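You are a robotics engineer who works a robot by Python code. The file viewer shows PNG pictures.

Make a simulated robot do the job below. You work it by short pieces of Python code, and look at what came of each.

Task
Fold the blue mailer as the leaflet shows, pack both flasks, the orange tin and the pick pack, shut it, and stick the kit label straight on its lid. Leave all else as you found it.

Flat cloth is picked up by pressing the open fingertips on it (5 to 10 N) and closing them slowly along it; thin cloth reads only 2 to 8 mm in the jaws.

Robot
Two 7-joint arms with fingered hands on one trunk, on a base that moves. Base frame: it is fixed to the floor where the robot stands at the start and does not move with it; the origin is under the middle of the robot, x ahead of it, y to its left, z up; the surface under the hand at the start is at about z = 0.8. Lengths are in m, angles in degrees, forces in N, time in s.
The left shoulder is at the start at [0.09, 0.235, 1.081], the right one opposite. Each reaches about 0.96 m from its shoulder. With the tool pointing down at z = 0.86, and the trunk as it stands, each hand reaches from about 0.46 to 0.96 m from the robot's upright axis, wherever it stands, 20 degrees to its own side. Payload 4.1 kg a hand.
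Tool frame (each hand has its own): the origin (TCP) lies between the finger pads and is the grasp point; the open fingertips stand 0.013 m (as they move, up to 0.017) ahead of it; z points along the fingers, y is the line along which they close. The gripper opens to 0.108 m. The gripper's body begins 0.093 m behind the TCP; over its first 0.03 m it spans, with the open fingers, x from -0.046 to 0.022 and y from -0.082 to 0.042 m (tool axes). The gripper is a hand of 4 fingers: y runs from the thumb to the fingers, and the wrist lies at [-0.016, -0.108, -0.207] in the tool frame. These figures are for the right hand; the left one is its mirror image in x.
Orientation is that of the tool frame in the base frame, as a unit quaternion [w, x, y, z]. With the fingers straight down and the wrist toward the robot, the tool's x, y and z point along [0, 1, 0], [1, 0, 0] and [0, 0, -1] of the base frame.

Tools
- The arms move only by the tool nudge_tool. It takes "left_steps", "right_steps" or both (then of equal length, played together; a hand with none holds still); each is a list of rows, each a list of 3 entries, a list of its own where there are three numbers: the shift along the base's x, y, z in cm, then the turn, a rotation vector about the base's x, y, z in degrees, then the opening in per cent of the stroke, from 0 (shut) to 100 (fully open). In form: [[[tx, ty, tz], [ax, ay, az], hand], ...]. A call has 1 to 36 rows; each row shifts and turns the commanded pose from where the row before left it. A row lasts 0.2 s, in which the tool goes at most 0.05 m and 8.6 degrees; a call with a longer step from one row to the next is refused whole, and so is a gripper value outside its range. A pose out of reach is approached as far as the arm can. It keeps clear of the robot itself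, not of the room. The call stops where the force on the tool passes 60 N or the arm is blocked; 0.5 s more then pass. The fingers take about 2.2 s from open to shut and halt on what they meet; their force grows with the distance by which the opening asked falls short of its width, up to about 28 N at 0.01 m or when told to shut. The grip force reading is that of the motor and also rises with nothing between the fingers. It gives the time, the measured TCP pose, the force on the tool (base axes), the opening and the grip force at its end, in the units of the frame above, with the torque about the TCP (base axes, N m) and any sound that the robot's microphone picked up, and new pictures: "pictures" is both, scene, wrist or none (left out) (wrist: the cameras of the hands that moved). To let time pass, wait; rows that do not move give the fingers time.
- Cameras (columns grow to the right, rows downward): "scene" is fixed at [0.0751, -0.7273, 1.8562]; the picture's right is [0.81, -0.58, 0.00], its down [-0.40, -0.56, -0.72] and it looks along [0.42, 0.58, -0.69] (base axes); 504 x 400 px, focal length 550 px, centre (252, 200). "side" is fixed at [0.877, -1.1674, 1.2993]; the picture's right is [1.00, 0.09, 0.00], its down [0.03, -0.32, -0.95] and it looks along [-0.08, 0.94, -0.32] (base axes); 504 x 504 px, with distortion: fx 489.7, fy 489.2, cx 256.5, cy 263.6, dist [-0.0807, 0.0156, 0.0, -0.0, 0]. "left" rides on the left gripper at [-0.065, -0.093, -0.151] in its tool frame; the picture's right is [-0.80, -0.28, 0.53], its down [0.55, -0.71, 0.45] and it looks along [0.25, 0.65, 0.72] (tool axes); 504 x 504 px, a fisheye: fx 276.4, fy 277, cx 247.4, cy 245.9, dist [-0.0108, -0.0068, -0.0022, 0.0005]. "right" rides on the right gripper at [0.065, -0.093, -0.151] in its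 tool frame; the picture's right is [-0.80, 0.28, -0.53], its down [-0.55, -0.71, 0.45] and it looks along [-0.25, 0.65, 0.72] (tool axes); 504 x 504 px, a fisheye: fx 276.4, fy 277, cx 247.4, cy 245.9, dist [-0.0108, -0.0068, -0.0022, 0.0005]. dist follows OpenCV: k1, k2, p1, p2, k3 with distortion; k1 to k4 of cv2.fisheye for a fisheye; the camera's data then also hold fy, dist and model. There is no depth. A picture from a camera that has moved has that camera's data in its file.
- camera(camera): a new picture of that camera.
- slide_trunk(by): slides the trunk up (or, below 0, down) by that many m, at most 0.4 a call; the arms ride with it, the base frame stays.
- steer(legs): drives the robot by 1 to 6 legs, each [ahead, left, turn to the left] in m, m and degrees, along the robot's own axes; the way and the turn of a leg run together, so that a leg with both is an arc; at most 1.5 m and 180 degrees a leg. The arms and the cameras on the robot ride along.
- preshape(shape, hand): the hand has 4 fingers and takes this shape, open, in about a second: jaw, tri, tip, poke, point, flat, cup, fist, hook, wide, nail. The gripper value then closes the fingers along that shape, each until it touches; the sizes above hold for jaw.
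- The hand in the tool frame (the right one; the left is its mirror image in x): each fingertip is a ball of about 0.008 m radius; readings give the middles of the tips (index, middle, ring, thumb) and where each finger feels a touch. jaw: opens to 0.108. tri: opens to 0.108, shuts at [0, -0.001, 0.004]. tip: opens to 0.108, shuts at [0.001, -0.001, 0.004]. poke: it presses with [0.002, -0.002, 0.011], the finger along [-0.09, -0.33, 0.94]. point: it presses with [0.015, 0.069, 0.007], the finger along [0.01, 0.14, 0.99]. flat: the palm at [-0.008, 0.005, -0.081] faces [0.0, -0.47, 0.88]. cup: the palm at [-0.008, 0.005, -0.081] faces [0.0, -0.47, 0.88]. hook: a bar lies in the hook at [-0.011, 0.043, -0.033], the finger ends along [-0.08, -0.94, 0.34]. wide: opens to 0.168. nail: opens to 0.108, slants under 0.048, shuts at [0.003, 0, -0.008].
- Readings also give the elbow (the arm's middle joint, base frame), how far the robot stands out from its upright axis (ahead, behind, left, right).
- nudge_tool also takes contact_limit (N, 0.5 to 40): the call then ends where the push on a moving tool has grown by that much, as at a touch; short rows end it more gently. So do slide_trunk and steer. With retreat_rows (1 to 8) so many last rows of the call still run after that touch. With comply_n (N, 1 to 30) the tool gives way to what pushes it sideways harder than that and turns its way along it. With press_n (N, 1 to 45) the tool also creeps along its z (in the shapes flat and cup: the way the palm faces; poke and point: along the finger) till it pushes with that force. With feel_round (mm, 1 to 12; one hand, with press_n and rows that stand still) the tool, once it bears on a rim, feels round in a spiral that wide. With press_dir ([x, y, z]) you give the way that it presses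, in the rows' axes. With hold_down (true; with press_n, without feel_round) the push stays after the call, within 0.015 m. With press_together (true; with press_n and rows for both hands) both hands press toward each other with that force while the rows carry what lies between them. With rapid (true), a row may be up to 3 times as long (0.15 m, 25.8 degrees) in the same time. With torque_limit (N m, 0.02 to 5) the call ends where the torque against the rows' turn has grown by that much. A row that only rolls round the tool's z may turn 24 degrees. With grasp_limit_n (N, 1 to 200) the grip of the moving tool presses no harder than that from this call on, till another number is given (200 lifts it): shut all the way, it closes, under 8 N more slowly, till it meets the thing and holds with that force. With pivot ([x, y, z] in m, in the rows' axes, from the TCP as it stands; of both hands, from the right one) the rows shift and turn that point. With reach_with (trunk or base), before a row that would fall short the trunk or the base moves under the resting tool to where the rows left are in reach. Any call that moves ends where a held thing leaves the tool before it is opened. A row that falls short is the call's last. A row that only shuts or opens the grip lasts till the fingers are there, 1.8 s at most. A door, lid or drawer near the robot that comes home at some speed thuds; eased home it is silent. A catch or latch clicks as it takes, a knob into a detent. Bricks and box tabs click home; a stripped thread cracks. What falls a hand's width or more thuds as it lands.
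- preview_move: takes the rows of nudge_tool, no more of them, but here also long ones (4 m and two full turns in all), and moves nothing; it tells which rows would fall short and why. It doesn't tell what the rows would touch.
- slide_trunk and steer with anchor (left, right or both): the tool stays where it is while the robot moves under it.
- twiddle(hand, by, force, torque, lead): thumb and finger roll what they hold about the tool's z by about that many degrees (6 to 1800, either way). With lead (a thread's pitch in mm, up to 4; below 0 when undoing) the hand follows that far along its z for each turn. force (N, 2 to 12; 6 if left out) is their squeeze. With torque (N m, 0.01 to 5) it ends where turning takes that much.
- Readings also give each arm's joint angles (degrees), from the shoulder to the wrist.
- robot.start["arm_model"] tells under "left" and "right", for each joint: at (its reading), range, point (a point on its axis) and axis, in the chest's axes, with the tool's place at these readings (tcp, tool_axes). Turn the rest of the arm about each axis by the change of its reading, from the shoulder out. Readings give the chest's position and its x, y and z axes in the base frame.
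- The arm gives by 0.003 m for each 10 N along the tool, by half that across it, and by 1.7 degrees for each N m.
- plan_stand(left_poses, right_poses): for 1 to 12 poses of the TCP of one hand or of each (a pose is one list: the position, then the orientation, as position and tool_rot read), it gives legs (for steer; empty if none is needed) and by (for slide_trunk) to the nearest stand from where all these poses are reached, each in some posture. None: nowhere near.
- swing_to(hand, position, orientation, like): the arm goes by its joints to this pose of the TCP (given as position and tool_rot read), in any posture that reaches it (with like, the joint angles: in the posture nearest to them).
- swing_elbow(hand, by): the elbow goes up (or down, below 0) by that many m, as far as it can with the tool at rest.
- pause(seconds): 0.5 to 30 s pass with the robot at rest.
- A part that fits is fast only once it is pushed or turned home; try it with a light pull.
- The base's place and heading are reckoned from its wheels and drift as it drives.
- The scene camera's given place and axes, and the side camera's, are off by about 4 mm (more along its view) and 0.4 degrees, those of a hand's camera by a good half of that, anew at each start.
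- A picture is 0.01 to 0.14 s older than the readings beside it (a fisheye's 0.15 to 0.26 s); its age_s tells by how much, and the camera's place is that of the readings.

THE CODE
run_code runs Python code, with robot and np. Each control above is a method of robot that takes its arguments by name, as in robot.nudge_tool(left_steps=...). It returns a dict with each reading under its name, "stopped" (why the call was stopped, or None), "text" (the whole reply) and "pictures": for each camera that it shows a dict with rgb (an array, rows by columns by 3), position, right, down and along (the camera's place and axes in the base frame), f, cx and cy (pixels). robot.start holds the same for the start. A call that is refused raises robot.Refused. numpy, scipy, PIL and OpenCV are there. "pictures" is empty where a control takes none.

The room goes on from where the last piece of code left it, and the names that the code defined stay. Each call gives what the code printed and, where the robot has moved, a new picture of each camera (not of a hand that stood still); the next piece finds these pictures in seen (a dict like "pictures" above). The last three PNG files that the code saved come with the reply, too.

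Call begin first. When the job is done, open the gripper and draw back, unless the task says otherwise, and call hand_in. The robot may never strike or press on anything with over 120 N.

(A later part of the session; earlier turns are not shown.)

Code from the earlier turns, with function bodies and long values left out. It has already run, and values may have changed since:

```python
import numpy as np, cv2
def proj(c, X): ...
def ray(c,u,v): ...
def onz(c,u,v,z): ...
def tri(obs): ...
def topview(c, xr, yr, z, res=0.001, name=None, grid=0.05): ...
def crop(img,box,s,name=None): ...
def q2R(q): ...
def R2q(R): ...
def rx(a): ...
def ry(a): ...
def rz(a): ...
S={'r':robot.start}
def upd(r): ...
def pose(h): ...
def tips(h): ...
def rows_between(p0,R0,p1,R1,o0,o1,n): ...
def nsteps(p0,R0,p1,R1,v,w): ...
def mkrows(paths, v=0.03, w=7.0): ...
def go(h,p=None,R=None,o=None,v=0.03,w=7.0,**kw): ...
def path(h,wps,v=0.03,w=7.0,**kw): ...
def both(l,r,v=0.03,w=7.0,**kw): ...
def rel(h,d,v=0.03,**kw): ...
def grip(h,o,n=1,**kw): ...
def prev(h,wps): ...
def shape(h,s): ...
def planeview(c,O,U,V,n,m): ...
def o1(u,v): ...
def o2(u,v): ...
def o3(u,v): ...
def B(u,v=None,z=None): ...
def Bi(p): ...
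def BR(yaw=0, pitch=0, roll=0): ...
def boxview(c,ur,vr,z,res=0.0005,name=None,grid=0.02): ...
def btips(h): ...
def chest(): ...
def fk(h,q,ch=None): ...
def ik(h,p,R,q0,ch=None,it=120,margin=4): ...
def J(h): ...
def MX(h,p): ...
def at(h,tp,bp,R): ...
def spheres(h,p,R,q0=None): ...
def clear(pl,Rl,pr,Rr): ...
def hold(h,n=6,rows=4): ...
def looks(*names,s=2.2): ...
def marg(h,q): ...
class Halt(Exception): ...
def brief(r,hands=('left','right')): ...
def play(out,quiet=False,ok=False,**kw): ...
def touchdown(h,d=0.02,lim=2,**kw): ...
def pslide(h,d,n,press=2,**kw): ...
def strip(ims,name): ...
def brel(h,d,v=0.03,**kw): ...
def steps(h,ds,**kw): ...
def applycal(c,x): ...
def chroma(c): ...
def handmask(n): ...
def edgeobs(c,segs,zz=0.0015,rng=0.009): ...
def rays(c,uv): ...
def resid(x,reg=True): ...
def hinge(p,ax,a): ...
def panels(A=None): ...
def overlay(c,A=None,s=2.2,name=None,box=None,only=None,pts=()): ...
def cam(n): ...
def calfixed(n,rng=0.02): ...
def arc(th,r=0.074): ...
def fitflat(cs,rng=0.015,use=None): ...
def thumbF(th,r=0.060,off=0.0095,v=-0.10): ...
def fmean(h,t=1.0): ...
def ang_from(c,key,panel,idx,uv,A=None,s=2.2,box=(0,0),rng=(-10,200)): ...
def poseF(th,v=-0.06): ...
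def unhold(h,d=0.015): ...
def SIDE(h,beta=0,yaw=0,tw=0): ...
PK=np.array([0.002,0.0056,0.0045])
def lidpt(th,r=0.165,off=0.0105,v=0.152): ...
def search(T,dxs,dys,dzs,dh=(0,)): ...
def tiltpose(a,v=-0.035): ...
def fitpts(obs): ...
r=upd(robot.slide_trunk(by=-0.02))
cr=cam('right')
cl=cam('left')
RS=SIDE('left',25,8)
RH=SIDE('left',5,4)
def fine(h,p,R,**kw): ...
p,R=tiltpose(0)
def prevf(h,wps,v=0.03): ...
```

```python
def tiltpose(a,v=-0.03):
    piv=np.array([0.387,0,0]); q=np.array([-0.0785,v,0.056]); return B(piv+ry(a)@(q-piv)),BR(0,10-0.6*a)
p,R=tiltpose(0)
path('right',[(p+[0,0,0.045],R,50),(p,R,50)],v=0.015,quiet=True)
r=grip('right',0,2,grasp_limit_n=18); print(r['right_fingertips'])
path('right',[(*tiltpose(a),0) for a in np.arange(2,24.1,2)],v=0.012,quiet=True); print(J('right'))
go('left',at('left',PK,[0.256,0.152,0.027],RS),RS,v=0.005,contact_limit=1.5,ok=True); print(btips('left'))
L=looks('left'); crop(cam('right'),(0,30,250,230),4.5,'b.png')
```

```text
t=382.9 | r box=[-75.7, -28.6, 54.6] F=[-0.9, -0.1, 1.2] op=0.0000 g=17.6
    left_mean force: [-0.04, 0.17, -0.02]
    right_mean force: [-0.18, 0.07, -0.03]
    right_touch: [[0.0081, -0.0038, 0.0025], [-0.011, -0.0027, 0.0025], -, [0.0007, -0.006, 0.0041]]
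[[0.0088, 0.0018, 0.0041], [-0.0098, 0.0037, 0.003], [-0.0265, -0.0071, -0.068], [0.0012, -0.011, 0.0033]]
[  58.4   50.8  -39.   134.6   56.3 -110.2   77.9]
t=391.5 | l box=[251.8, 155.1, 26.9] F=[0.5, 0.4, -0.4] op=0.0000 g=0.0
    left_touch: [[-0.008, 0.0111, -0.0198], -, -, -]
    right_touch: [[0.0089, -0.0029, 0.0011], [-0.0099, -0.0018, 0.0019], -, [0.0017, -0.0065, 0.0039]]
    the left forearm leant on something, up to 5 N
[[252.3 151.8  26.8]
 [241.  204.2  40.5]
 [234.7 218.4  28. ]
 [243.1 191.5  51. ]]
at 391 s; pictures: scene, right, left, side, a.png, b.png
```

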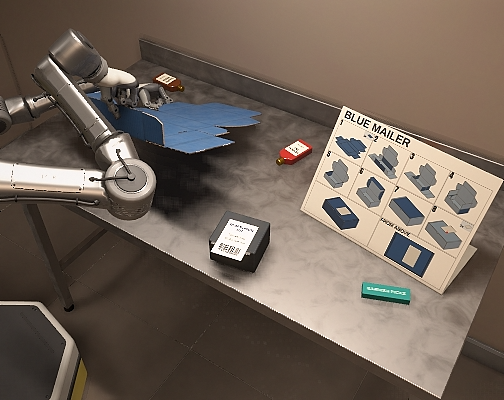

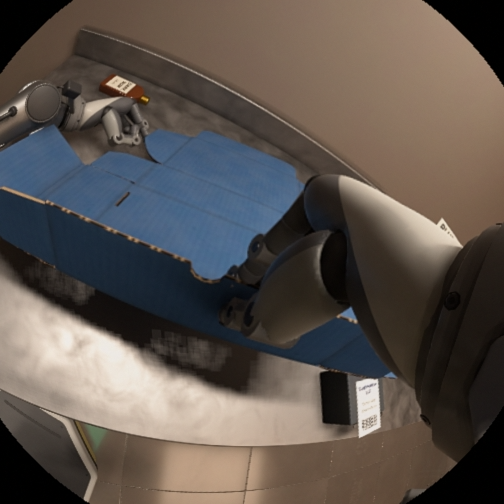

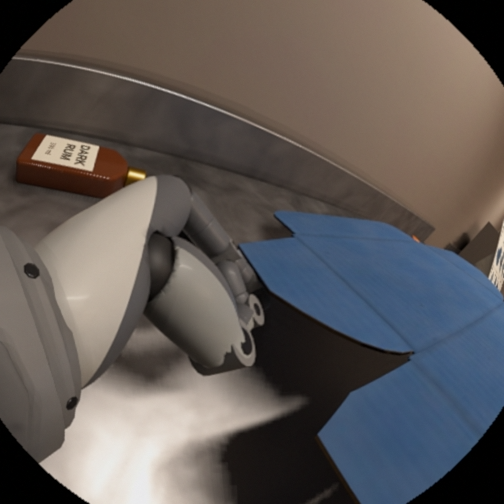

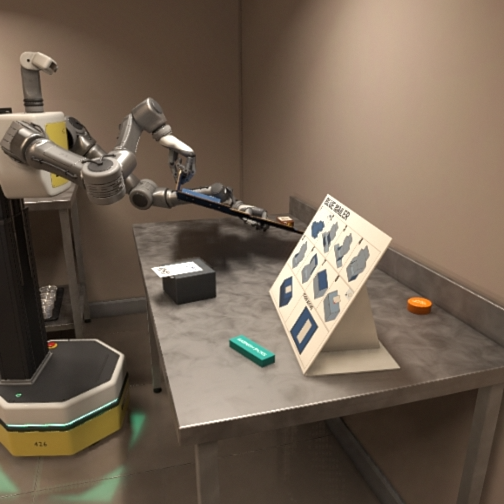

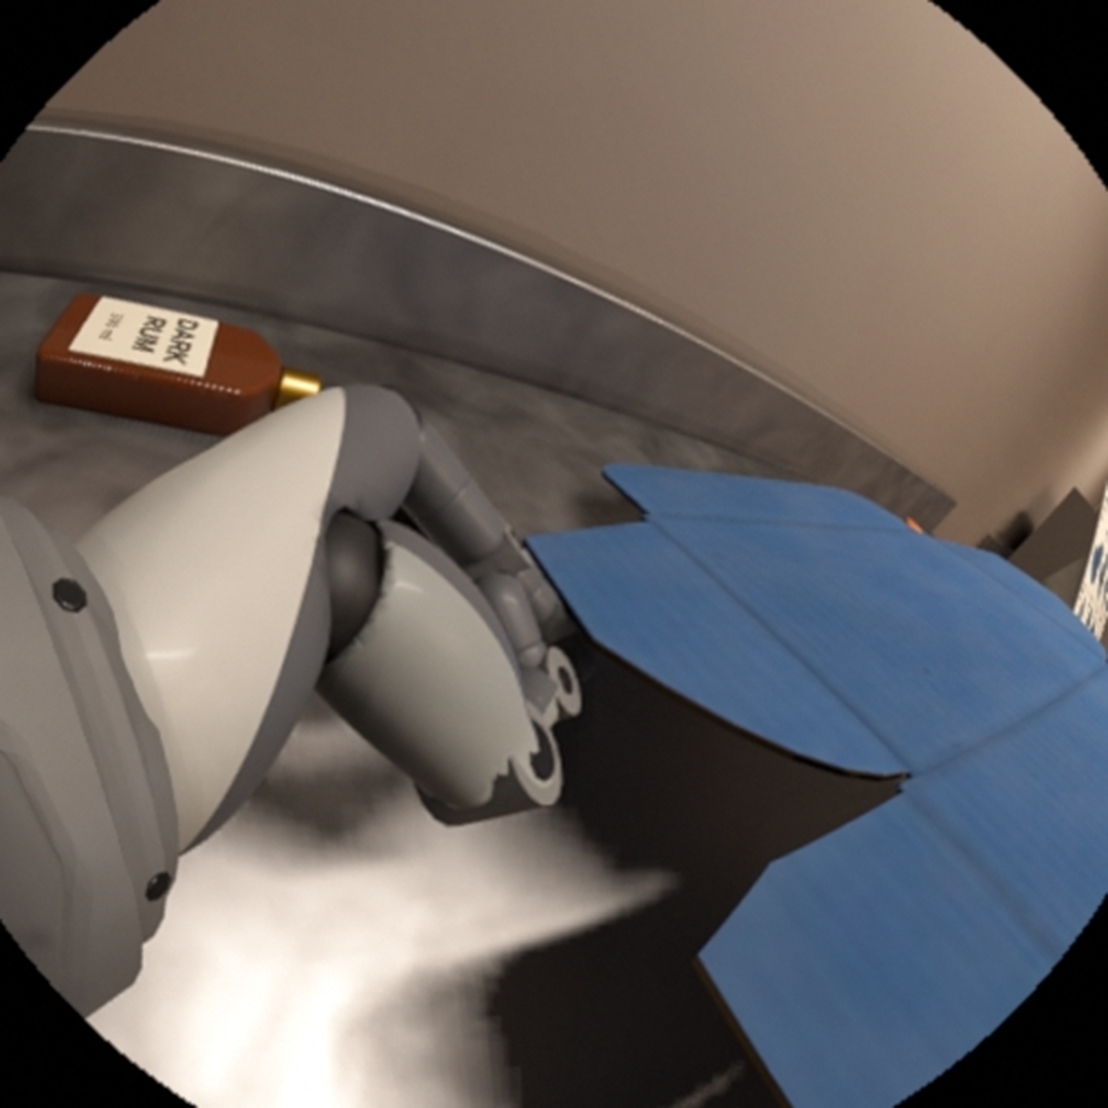

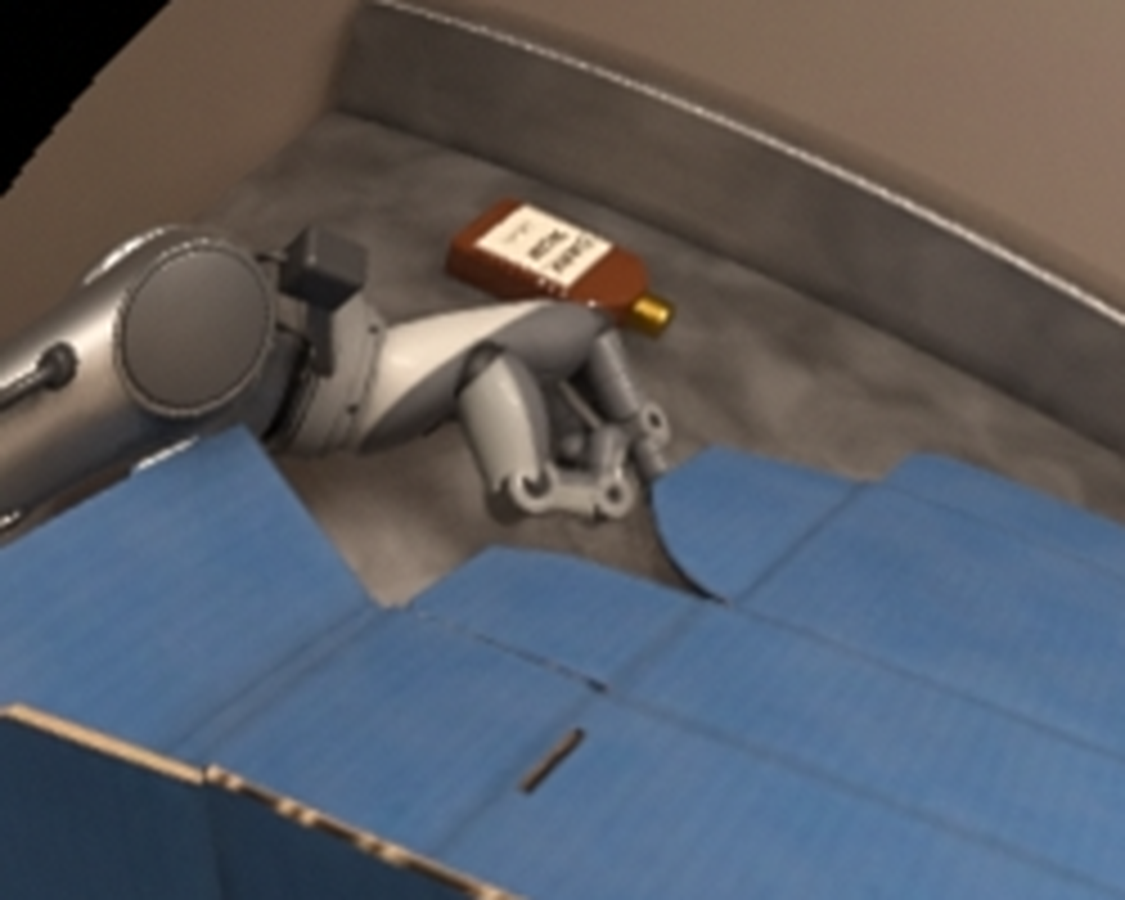

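```python
wl=[];wr=[]
for s_ in np.linspace(0.2,1,5):
    R=SIDE('left',25-19*s_,8-4*s_); wl.append((at('left',PK,[0.255+0.003*s_,0.150,0.027+0.042*s_],R),R,None)); wr.append((*tiltpose(24-8*s_),0))
both(wl,wr,v=0.005,w=2.5); print(btips('left'))
L=looks('left'); overlay(cam('right'),name='b.png',only=['base']); crop(cam('side'),(130,130,310,290),6,'c.png')
```

```text
t=395.0 | l box=[252.2, 155.0, 66.8] F=[0.0, 0.3, -0.2] op=0.0000 g=0.2 | r box=[-43.2, -29.2, 182.0] F=[-1.1, -1.0, -0.7] op=0.0000 g=18.7
    left_touch: [[-0.01, 0.0111, -0.0219], -, -, -]
    right_touch: [[0.0099, -0.0018, 0.0043], [-0.01, -0.002, 0.0021], -, [0.0005, -0.0051, 0.003]]
[[254.  151.9  67.9]
 [244.7 206.4  63.2]
 [240.  216.   46.4]
 [245.4 197.6  77.3]]
at 395 s; pictures: scene, right, left, side, a.png, b.png, c.png
```

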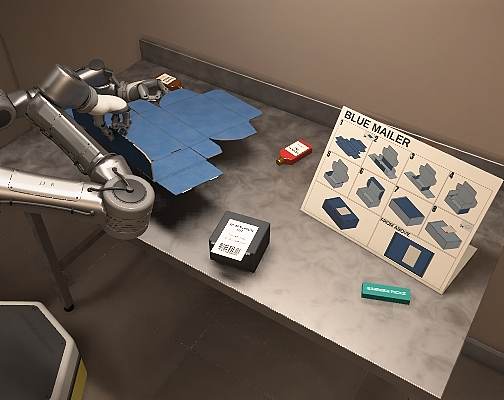

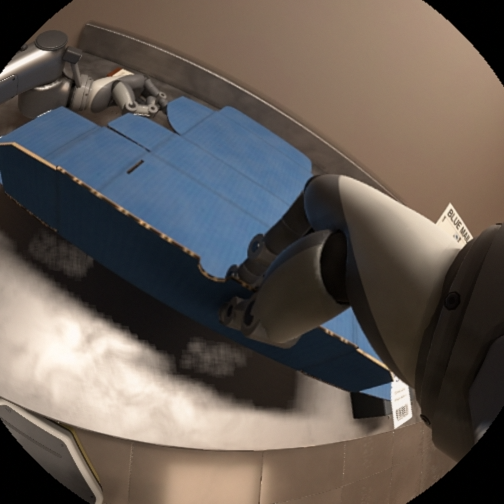

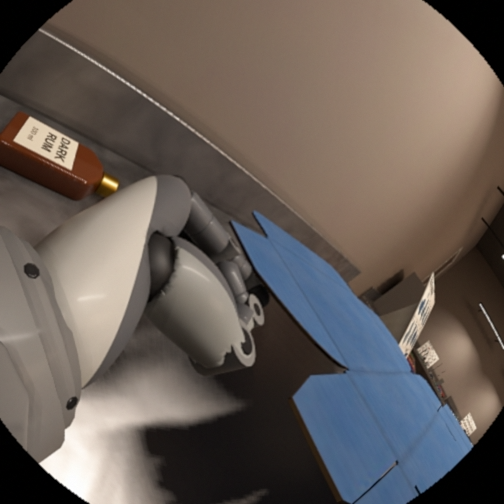

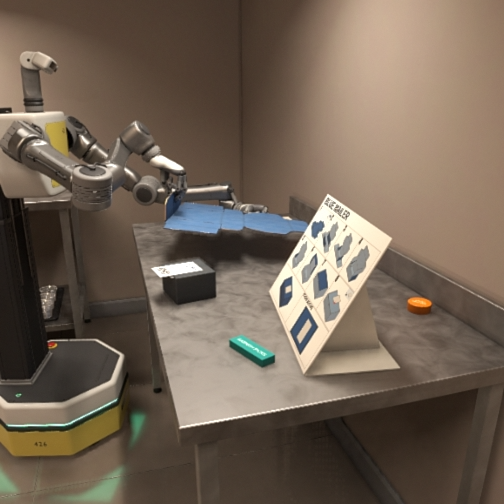

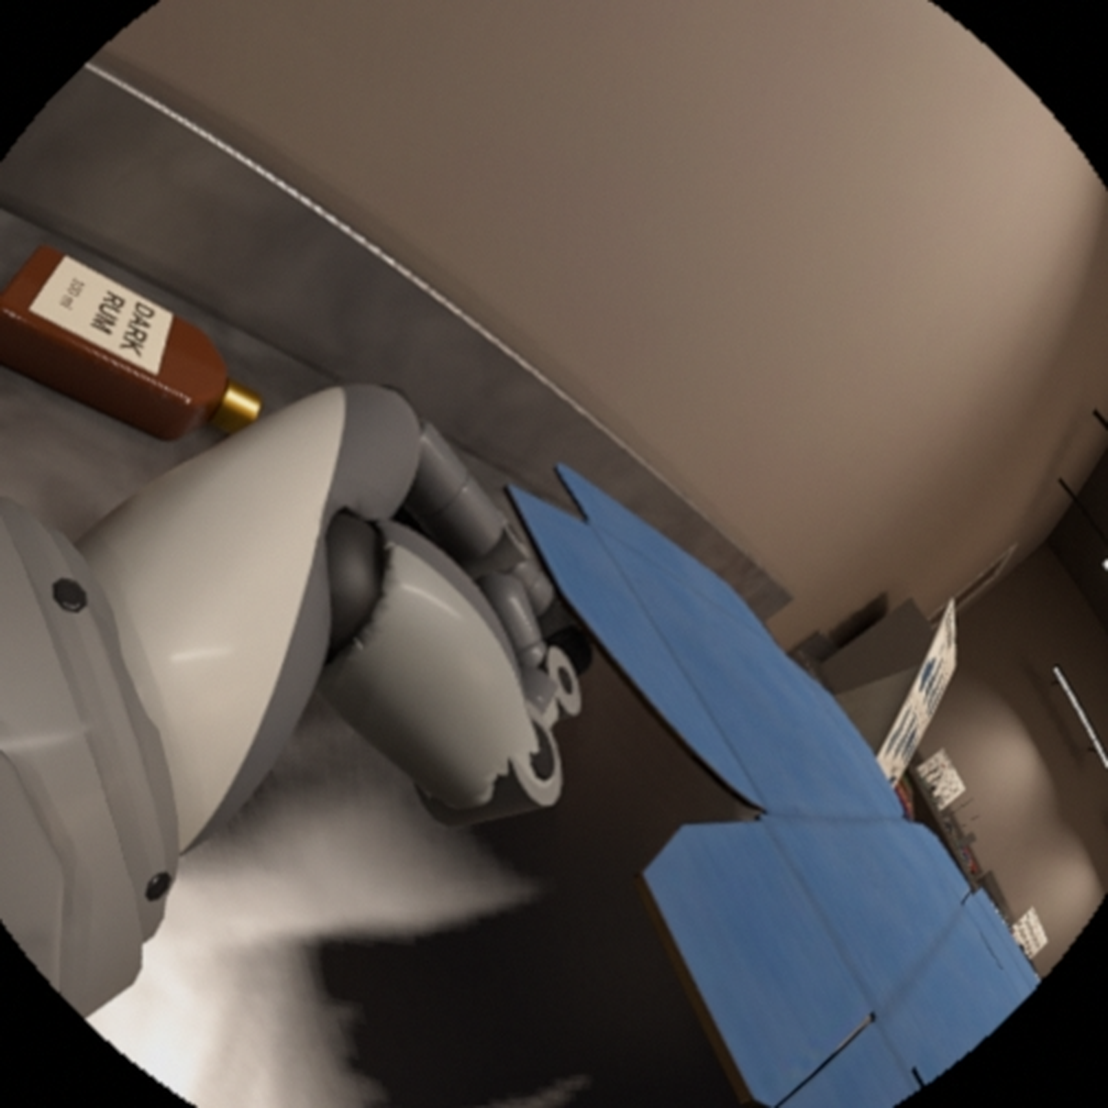

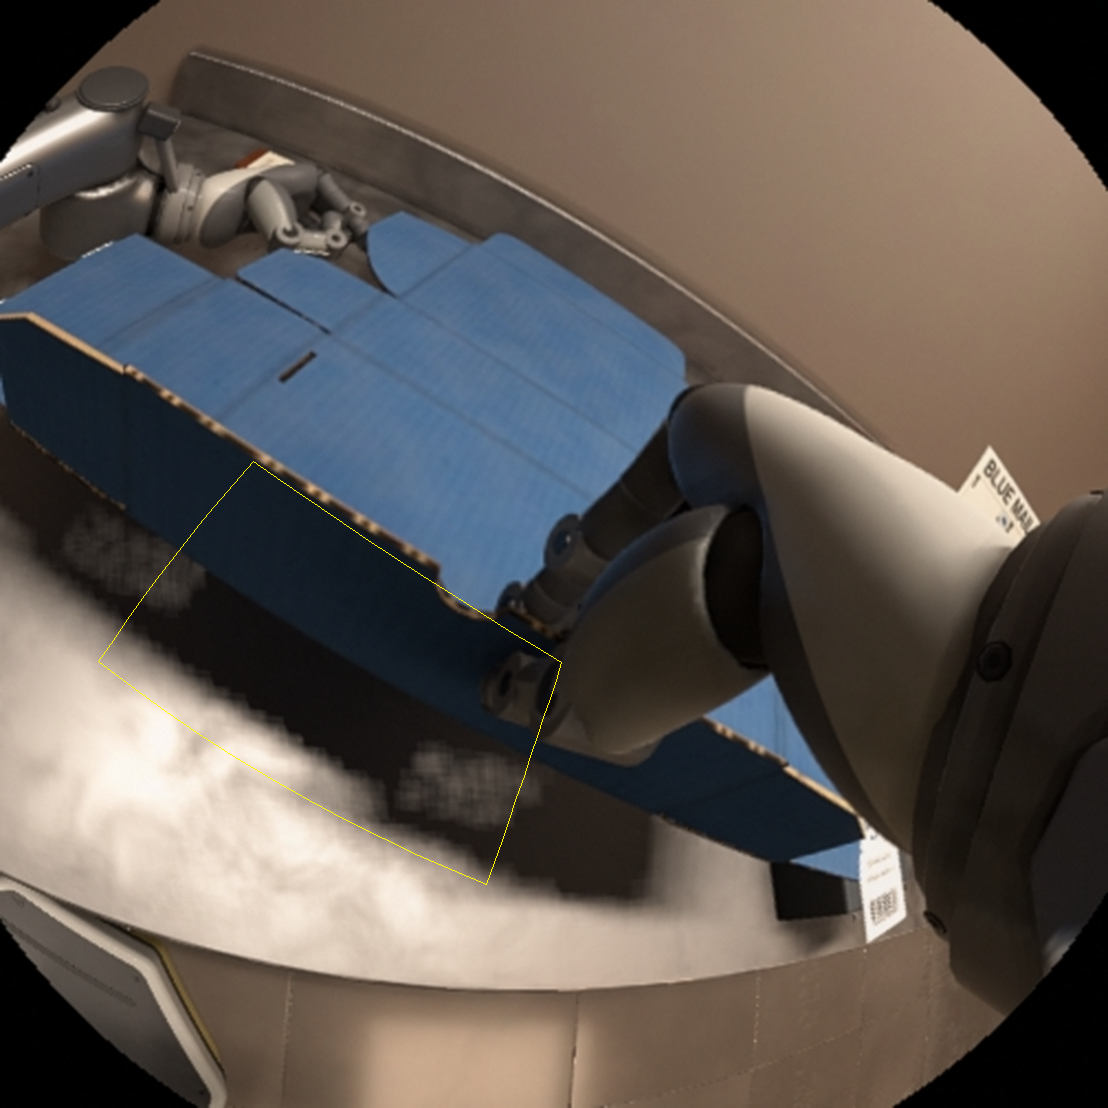

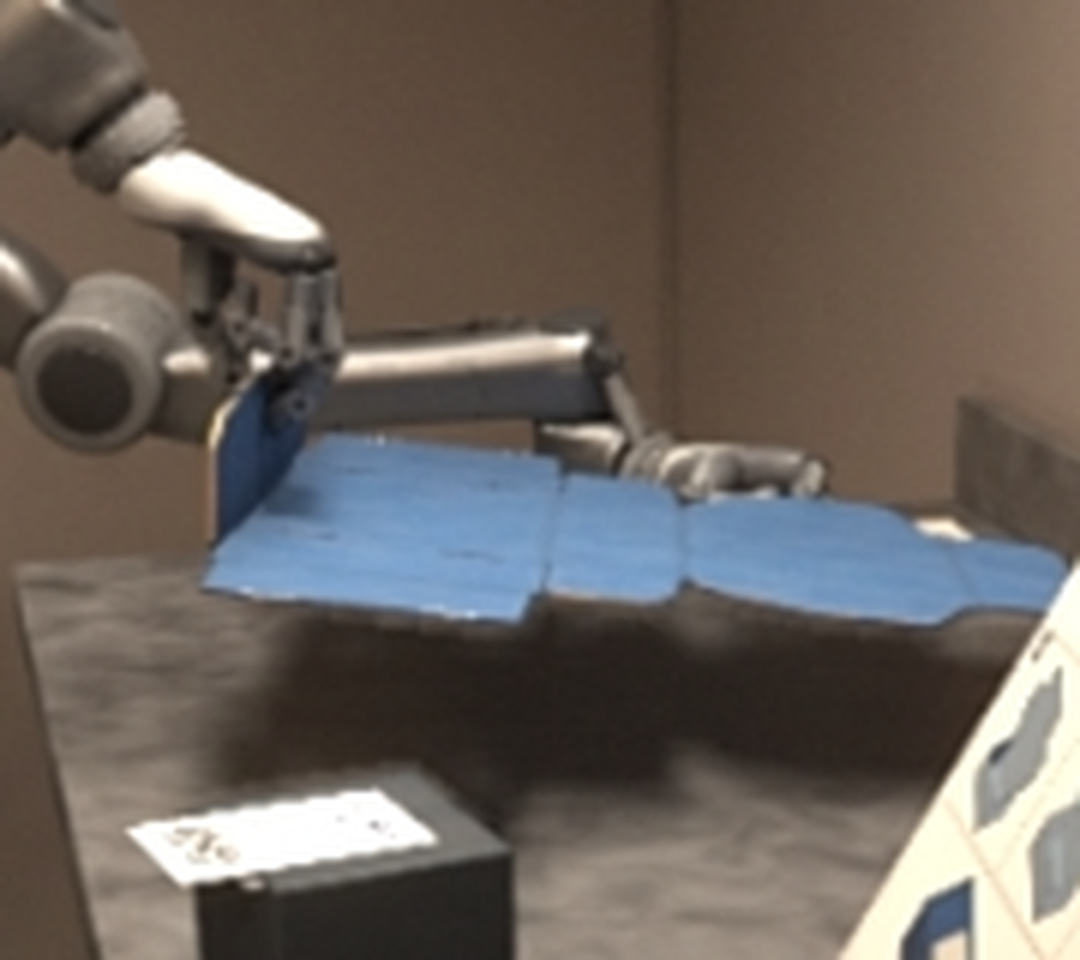

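```python
path('right',[(B(-0.062,-0.028,0.14),BR(0,6),0),(B(-0.072,-0.028,0.10),BR(0,11),0),(B(-0.076,-0.028,0.066),BR(0,14),0)],v=0.008,w=1.5,quiet=True)
r=go('right',B(-0.076,-0.028,0.055),None,v=0.002,contact_limit=1.5,ok=True)
grip('right',90,2)
L=looks('left'); overlay(cam('right'),name='b.png',only=['base']); crop(cam('side'),(130,150,310,290),6,'c.png')
```

```text
t=400.8 | r box=[-74.3, -28.6, 55.8] F=[0.5, -0.5, 0.2] op=0.0000 g=17.8
    left_touch: [[-0.0107, 0.0028, -0.0191], -, -, -]
    right_touch: [[0.0087, -0.0029, 0.004], [-0.0091, -0.0021, 0.0025], -, [0.0013, -0.005, 0.0027]]
t=403.4 | r box=[-74.5, -28.8, 55.5] F=[-0.0, 0.5, 0.3] op=0.0986 g=0.1
    left_mean force: [0.16, 0.22, -0.5]
    left_touch: [[-0.0106, 0.0002, -0.0183], -, -, -]
    right_mean force: [-0.02, -0.11, -0.05]
at 403 s; pictures: scene, right, side, a.png, b.png, c.png
```

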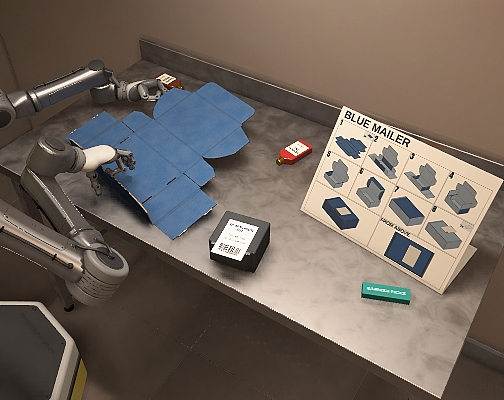

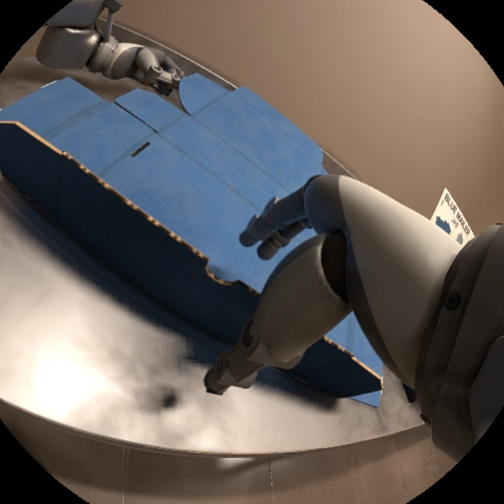

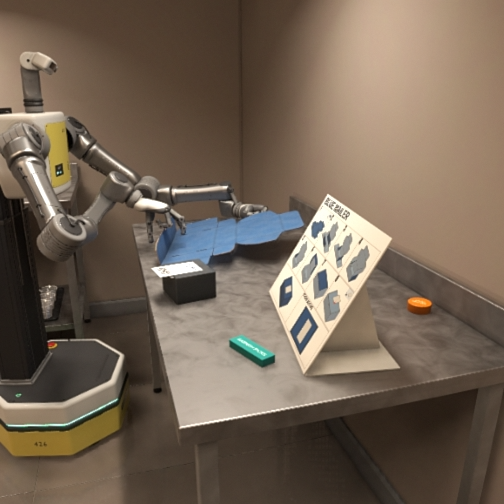

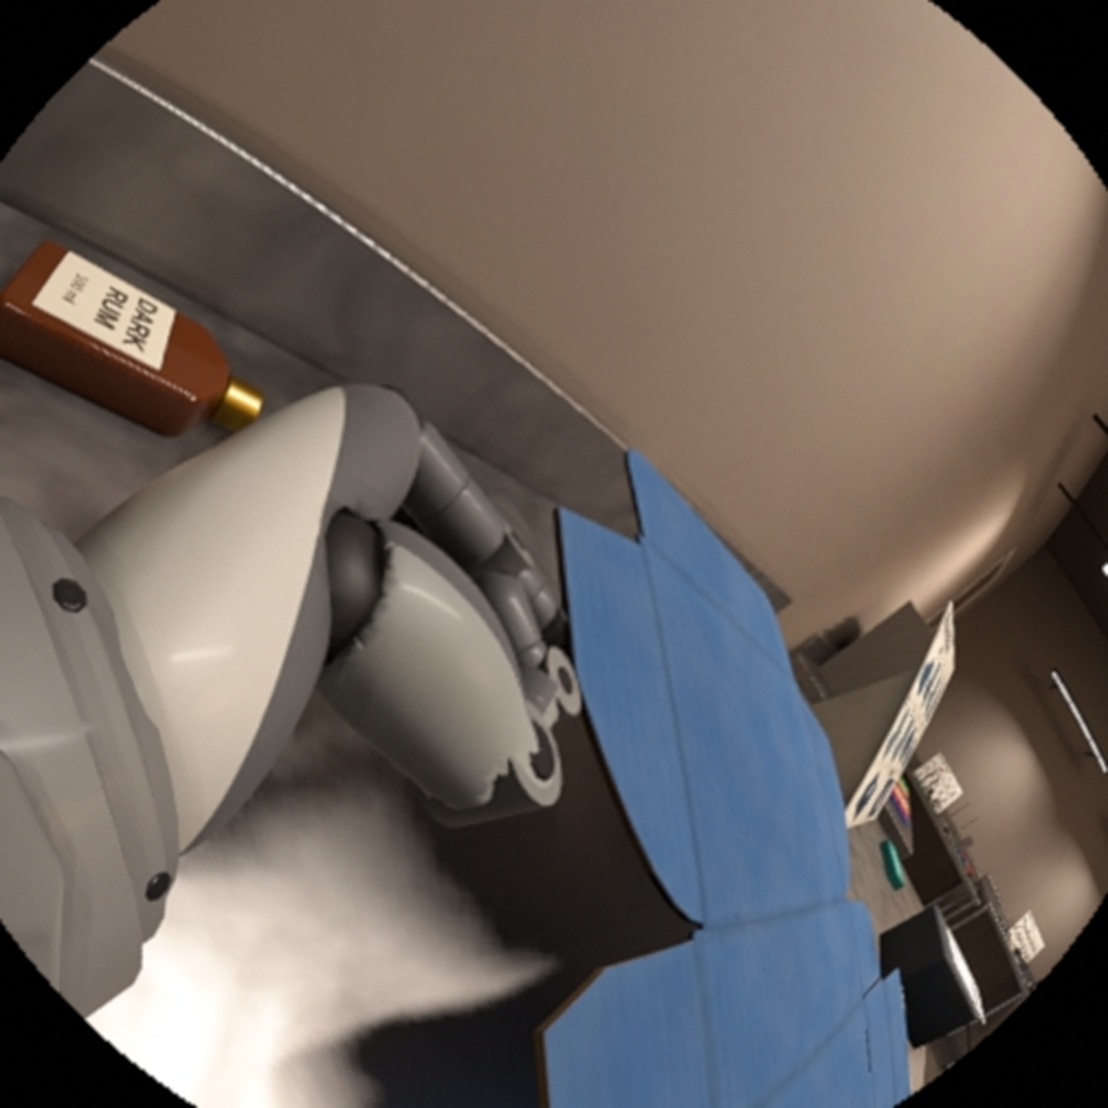

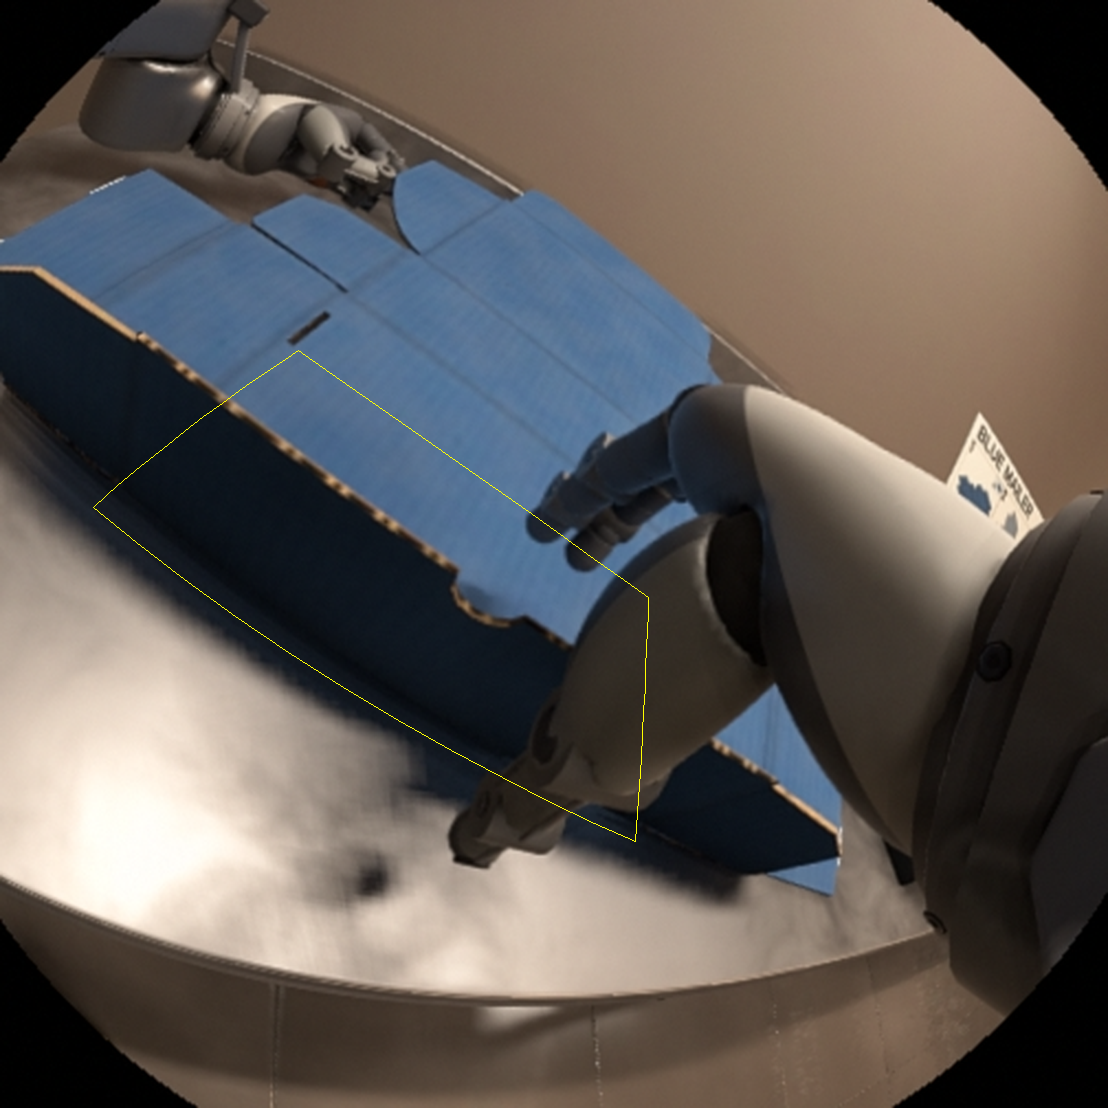

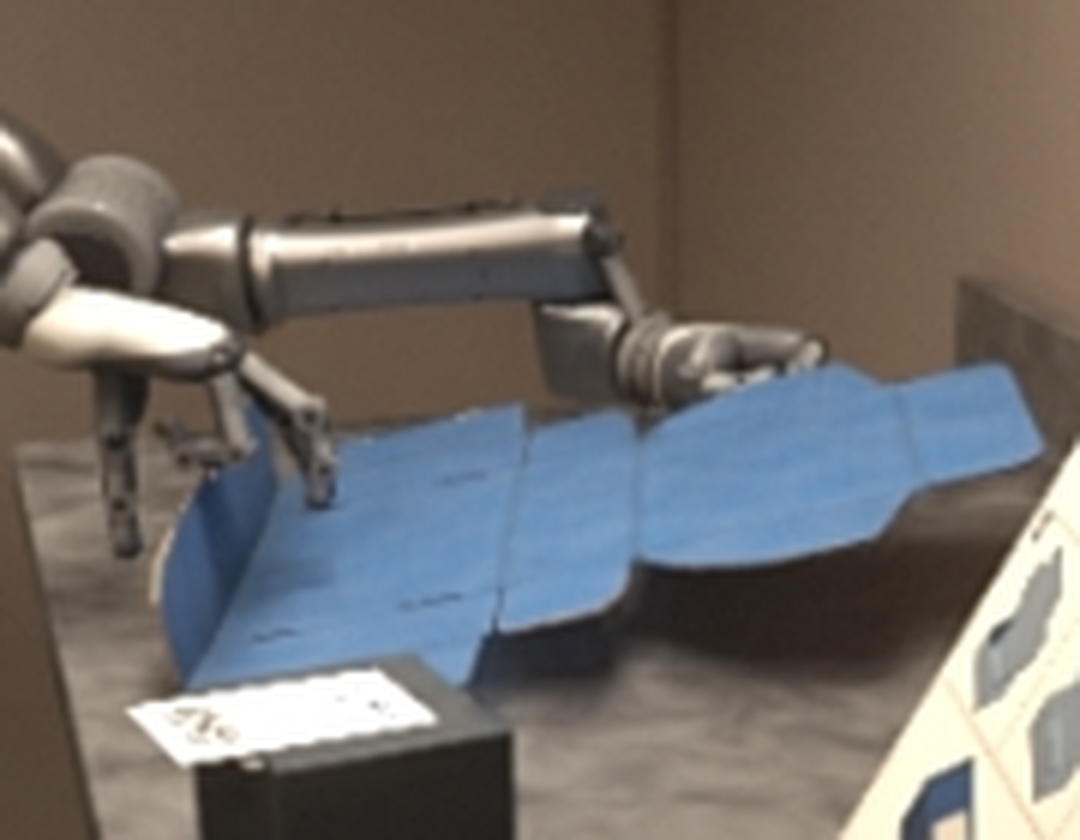

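```python
go('right',B(-0.066,-0.022,0.105),BR(0,14),v=0.015,quiet=True)
shape('right','jaw')
path('right',[(B(-0.066,-0.015,0.07),BR(0,5),100),(B(-0.064,-0.012,0.05),BR(0,0),100)],v=0.008,w=3,quiet=True)
r=go('right',B(-0.064,-0.012,0.022),None,v=0.003,quiet=True); fmean('left',0.6)
r=touchdown('right',0.015,8,quiet=True)
hold('right',26,8); print(btips('right'),btips('left')[0])
L=looks('left'); overlay(cam('right'),name='b.png',only=['base']); crop(cam('side'),(130,150,310,290),6,'c.png')
```

```text
mean left [ 0.41  0.18 -1.5 ] [[-0.0095, -0.0101, 0.0007], None, None, None]
Traceback (most recent call last):
  File "code60", line 6, in <module>
    r=touchdown('right',0.015,8,quiet=True)
Halt: no touch
at 413 s; pictures: scene, right, side
```

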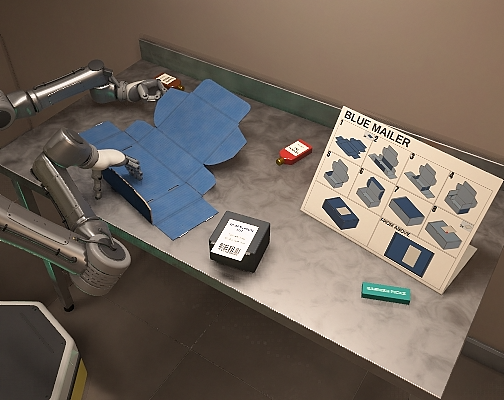

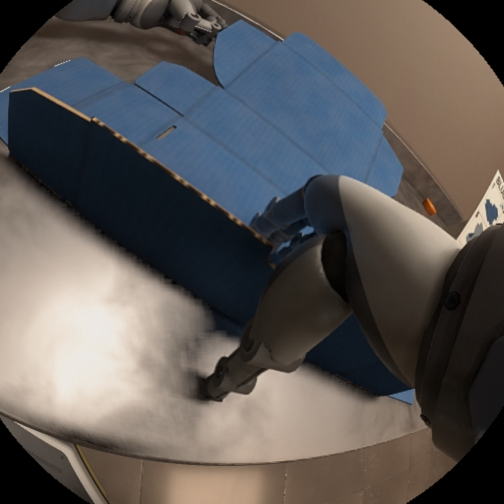

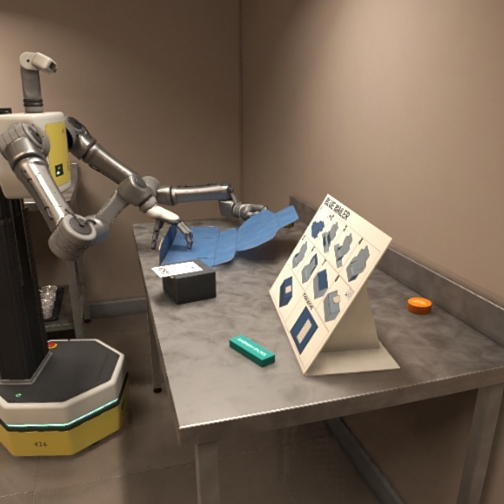

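```python
r=upd(robot.pause(seconds=0.6)); brief(r); print(r['right_fingertips'],btips('right'),btips('left')[0],r['left_fingertips'][0])
cl=cam('left'); cr=cam('right')
overlay(cl,name='a.png',only=['base','SL','IL']); overlay(cr,name='b.png',only=['base','SL','IL','F']); crop(cam('side'),(130,150,310,290),6,'c.png')
```

```text
t=413.4 | l box=[250.6, 153.8, 67.2] F=[-0.4, -0.1, -1.8] op=0.0000 g=0.2 | r box=[-65.0, -12.0, 12.9] F=[1.1, -0.0, 11.3] op=0.1029 g=0.0
    left_mean force: [0.11, 0.44, -2.31]
    left_touch: [[-0.009, -0.01, -0.0006], -, -, -]
    right_mean force: [0.05, -0.38, 10.75]
    right_touch: [-, [-0.0109, 0.0652, 0.0122], -, -]
[[0.0079, 0.0611, 0.0023], [-0.0104, 0.0615, 0.0037], [-0.0265, 0.0624, 0.0006], [-0.007, -0.0608, 0.0023]] [[  -3.9   -4.    12.3]
 [  -3.4  -22.3   10.9]
 [  -2.5  -38.4   14. ]
 [-125.7  -19.1    8.9]] [241.7 153.   70.7] [-0.0036, -0.0089, -0.0002]
at 413 s; pictures: scene, side, a.png, b.png, c.png
```

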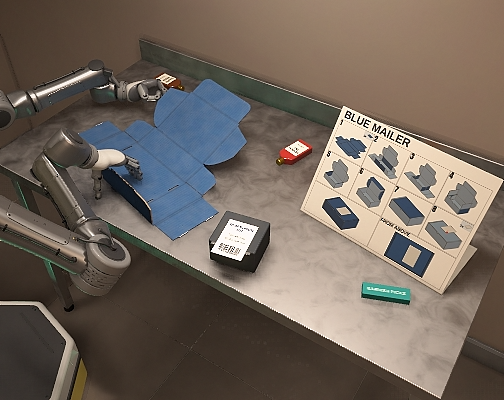

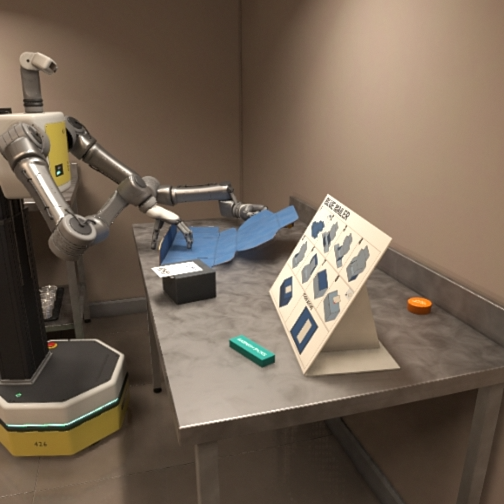

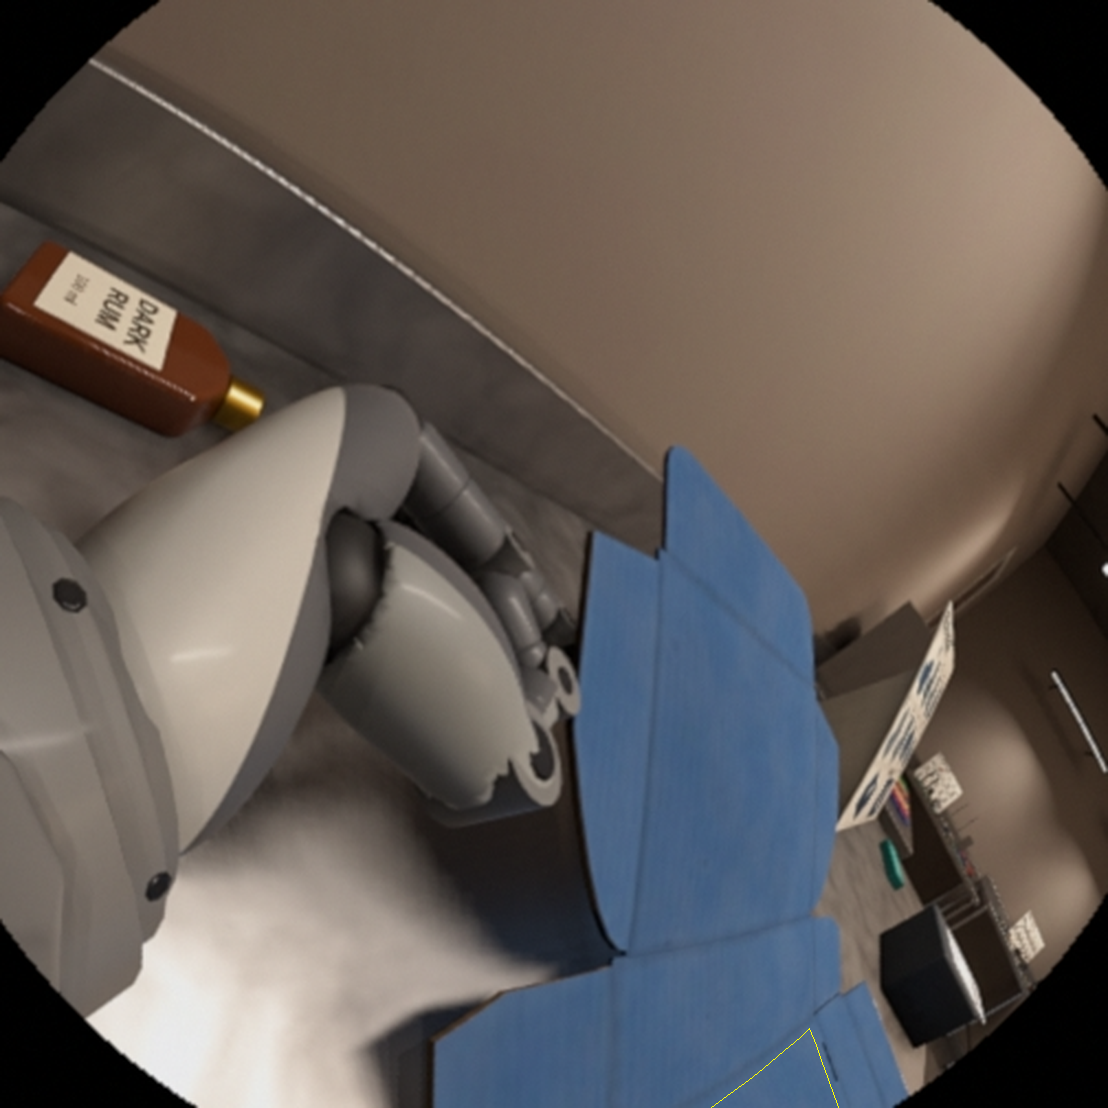

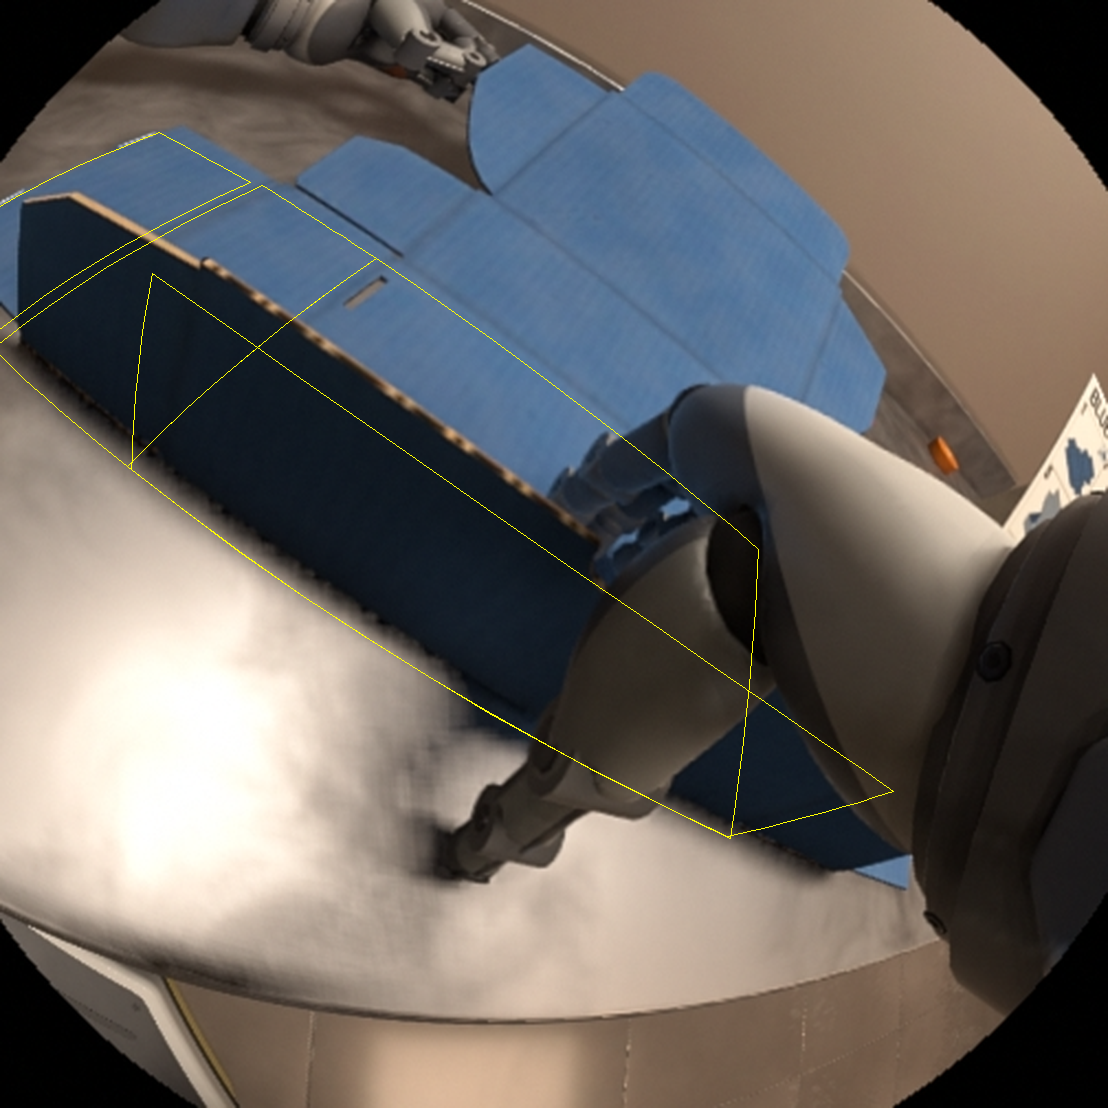

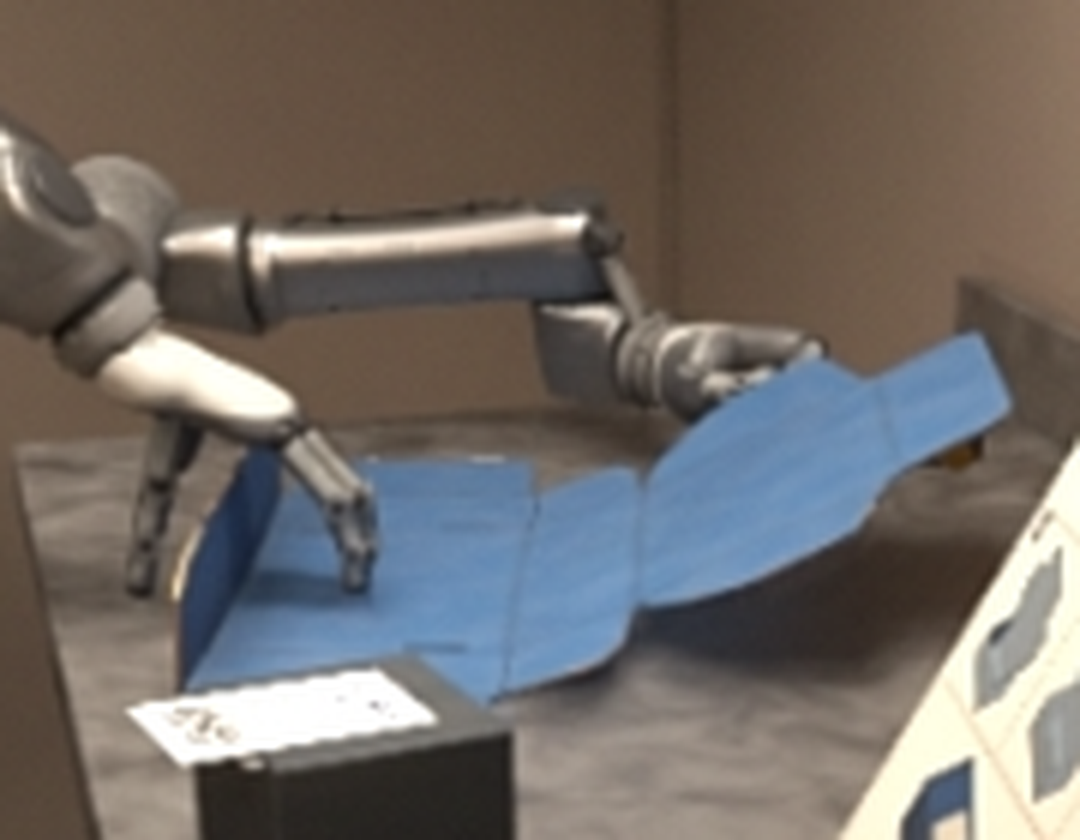

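```python
hold('right',26,8)
cr=cam('right')
fitpts([(cr,366,292,2.2,(0.043,0.119,0.001)),(cr,183,127,2.2,(0.0755,0.278,0.002)),(cr,906,888,2.2,(-0.0755,-0.278,0.001))])
print(btips('left'))
overlay(cr,dict(Bk=20,lid=14,wL=12),name='b.png'); overlay(cam('left'),dict(Bk=20,lid=14,wL=12),name='a.png')
```

```text
t=415.5 | r box=[-63.6, -11.0, 11.5] F=[-4.2, -1.4, 26.8] op=0.1020 g=0.1
    left_mean force: [0.43, 0.38, -1.88]
    left_touch: [[-0.0082, -0.0106, 0.0005], -, -, -]
    right_mean force: [-1.64, -0.45, 23.37]
    right_still pressing with: 26
    right_touch: [-, [-0.0102, 0.0636, 0.0121], -, [-0.0062, -0.0644, 0.0086]]
res [[-0.5, 0.2], [1.9, 5.4], [-1.5, -5.6]]
{'o': array([0.52268206, 0.44210009, 0.8       ]), 'a': np.float64(6.295135300447923)}
[[224.7 161.5  71.6]
 [223.5 214.1  63.7]
 [218.7 223.7  46.9]
 [224.4 205.4  77.8]]
at 417 s; pictures: scene, side, b.png, a.png
```

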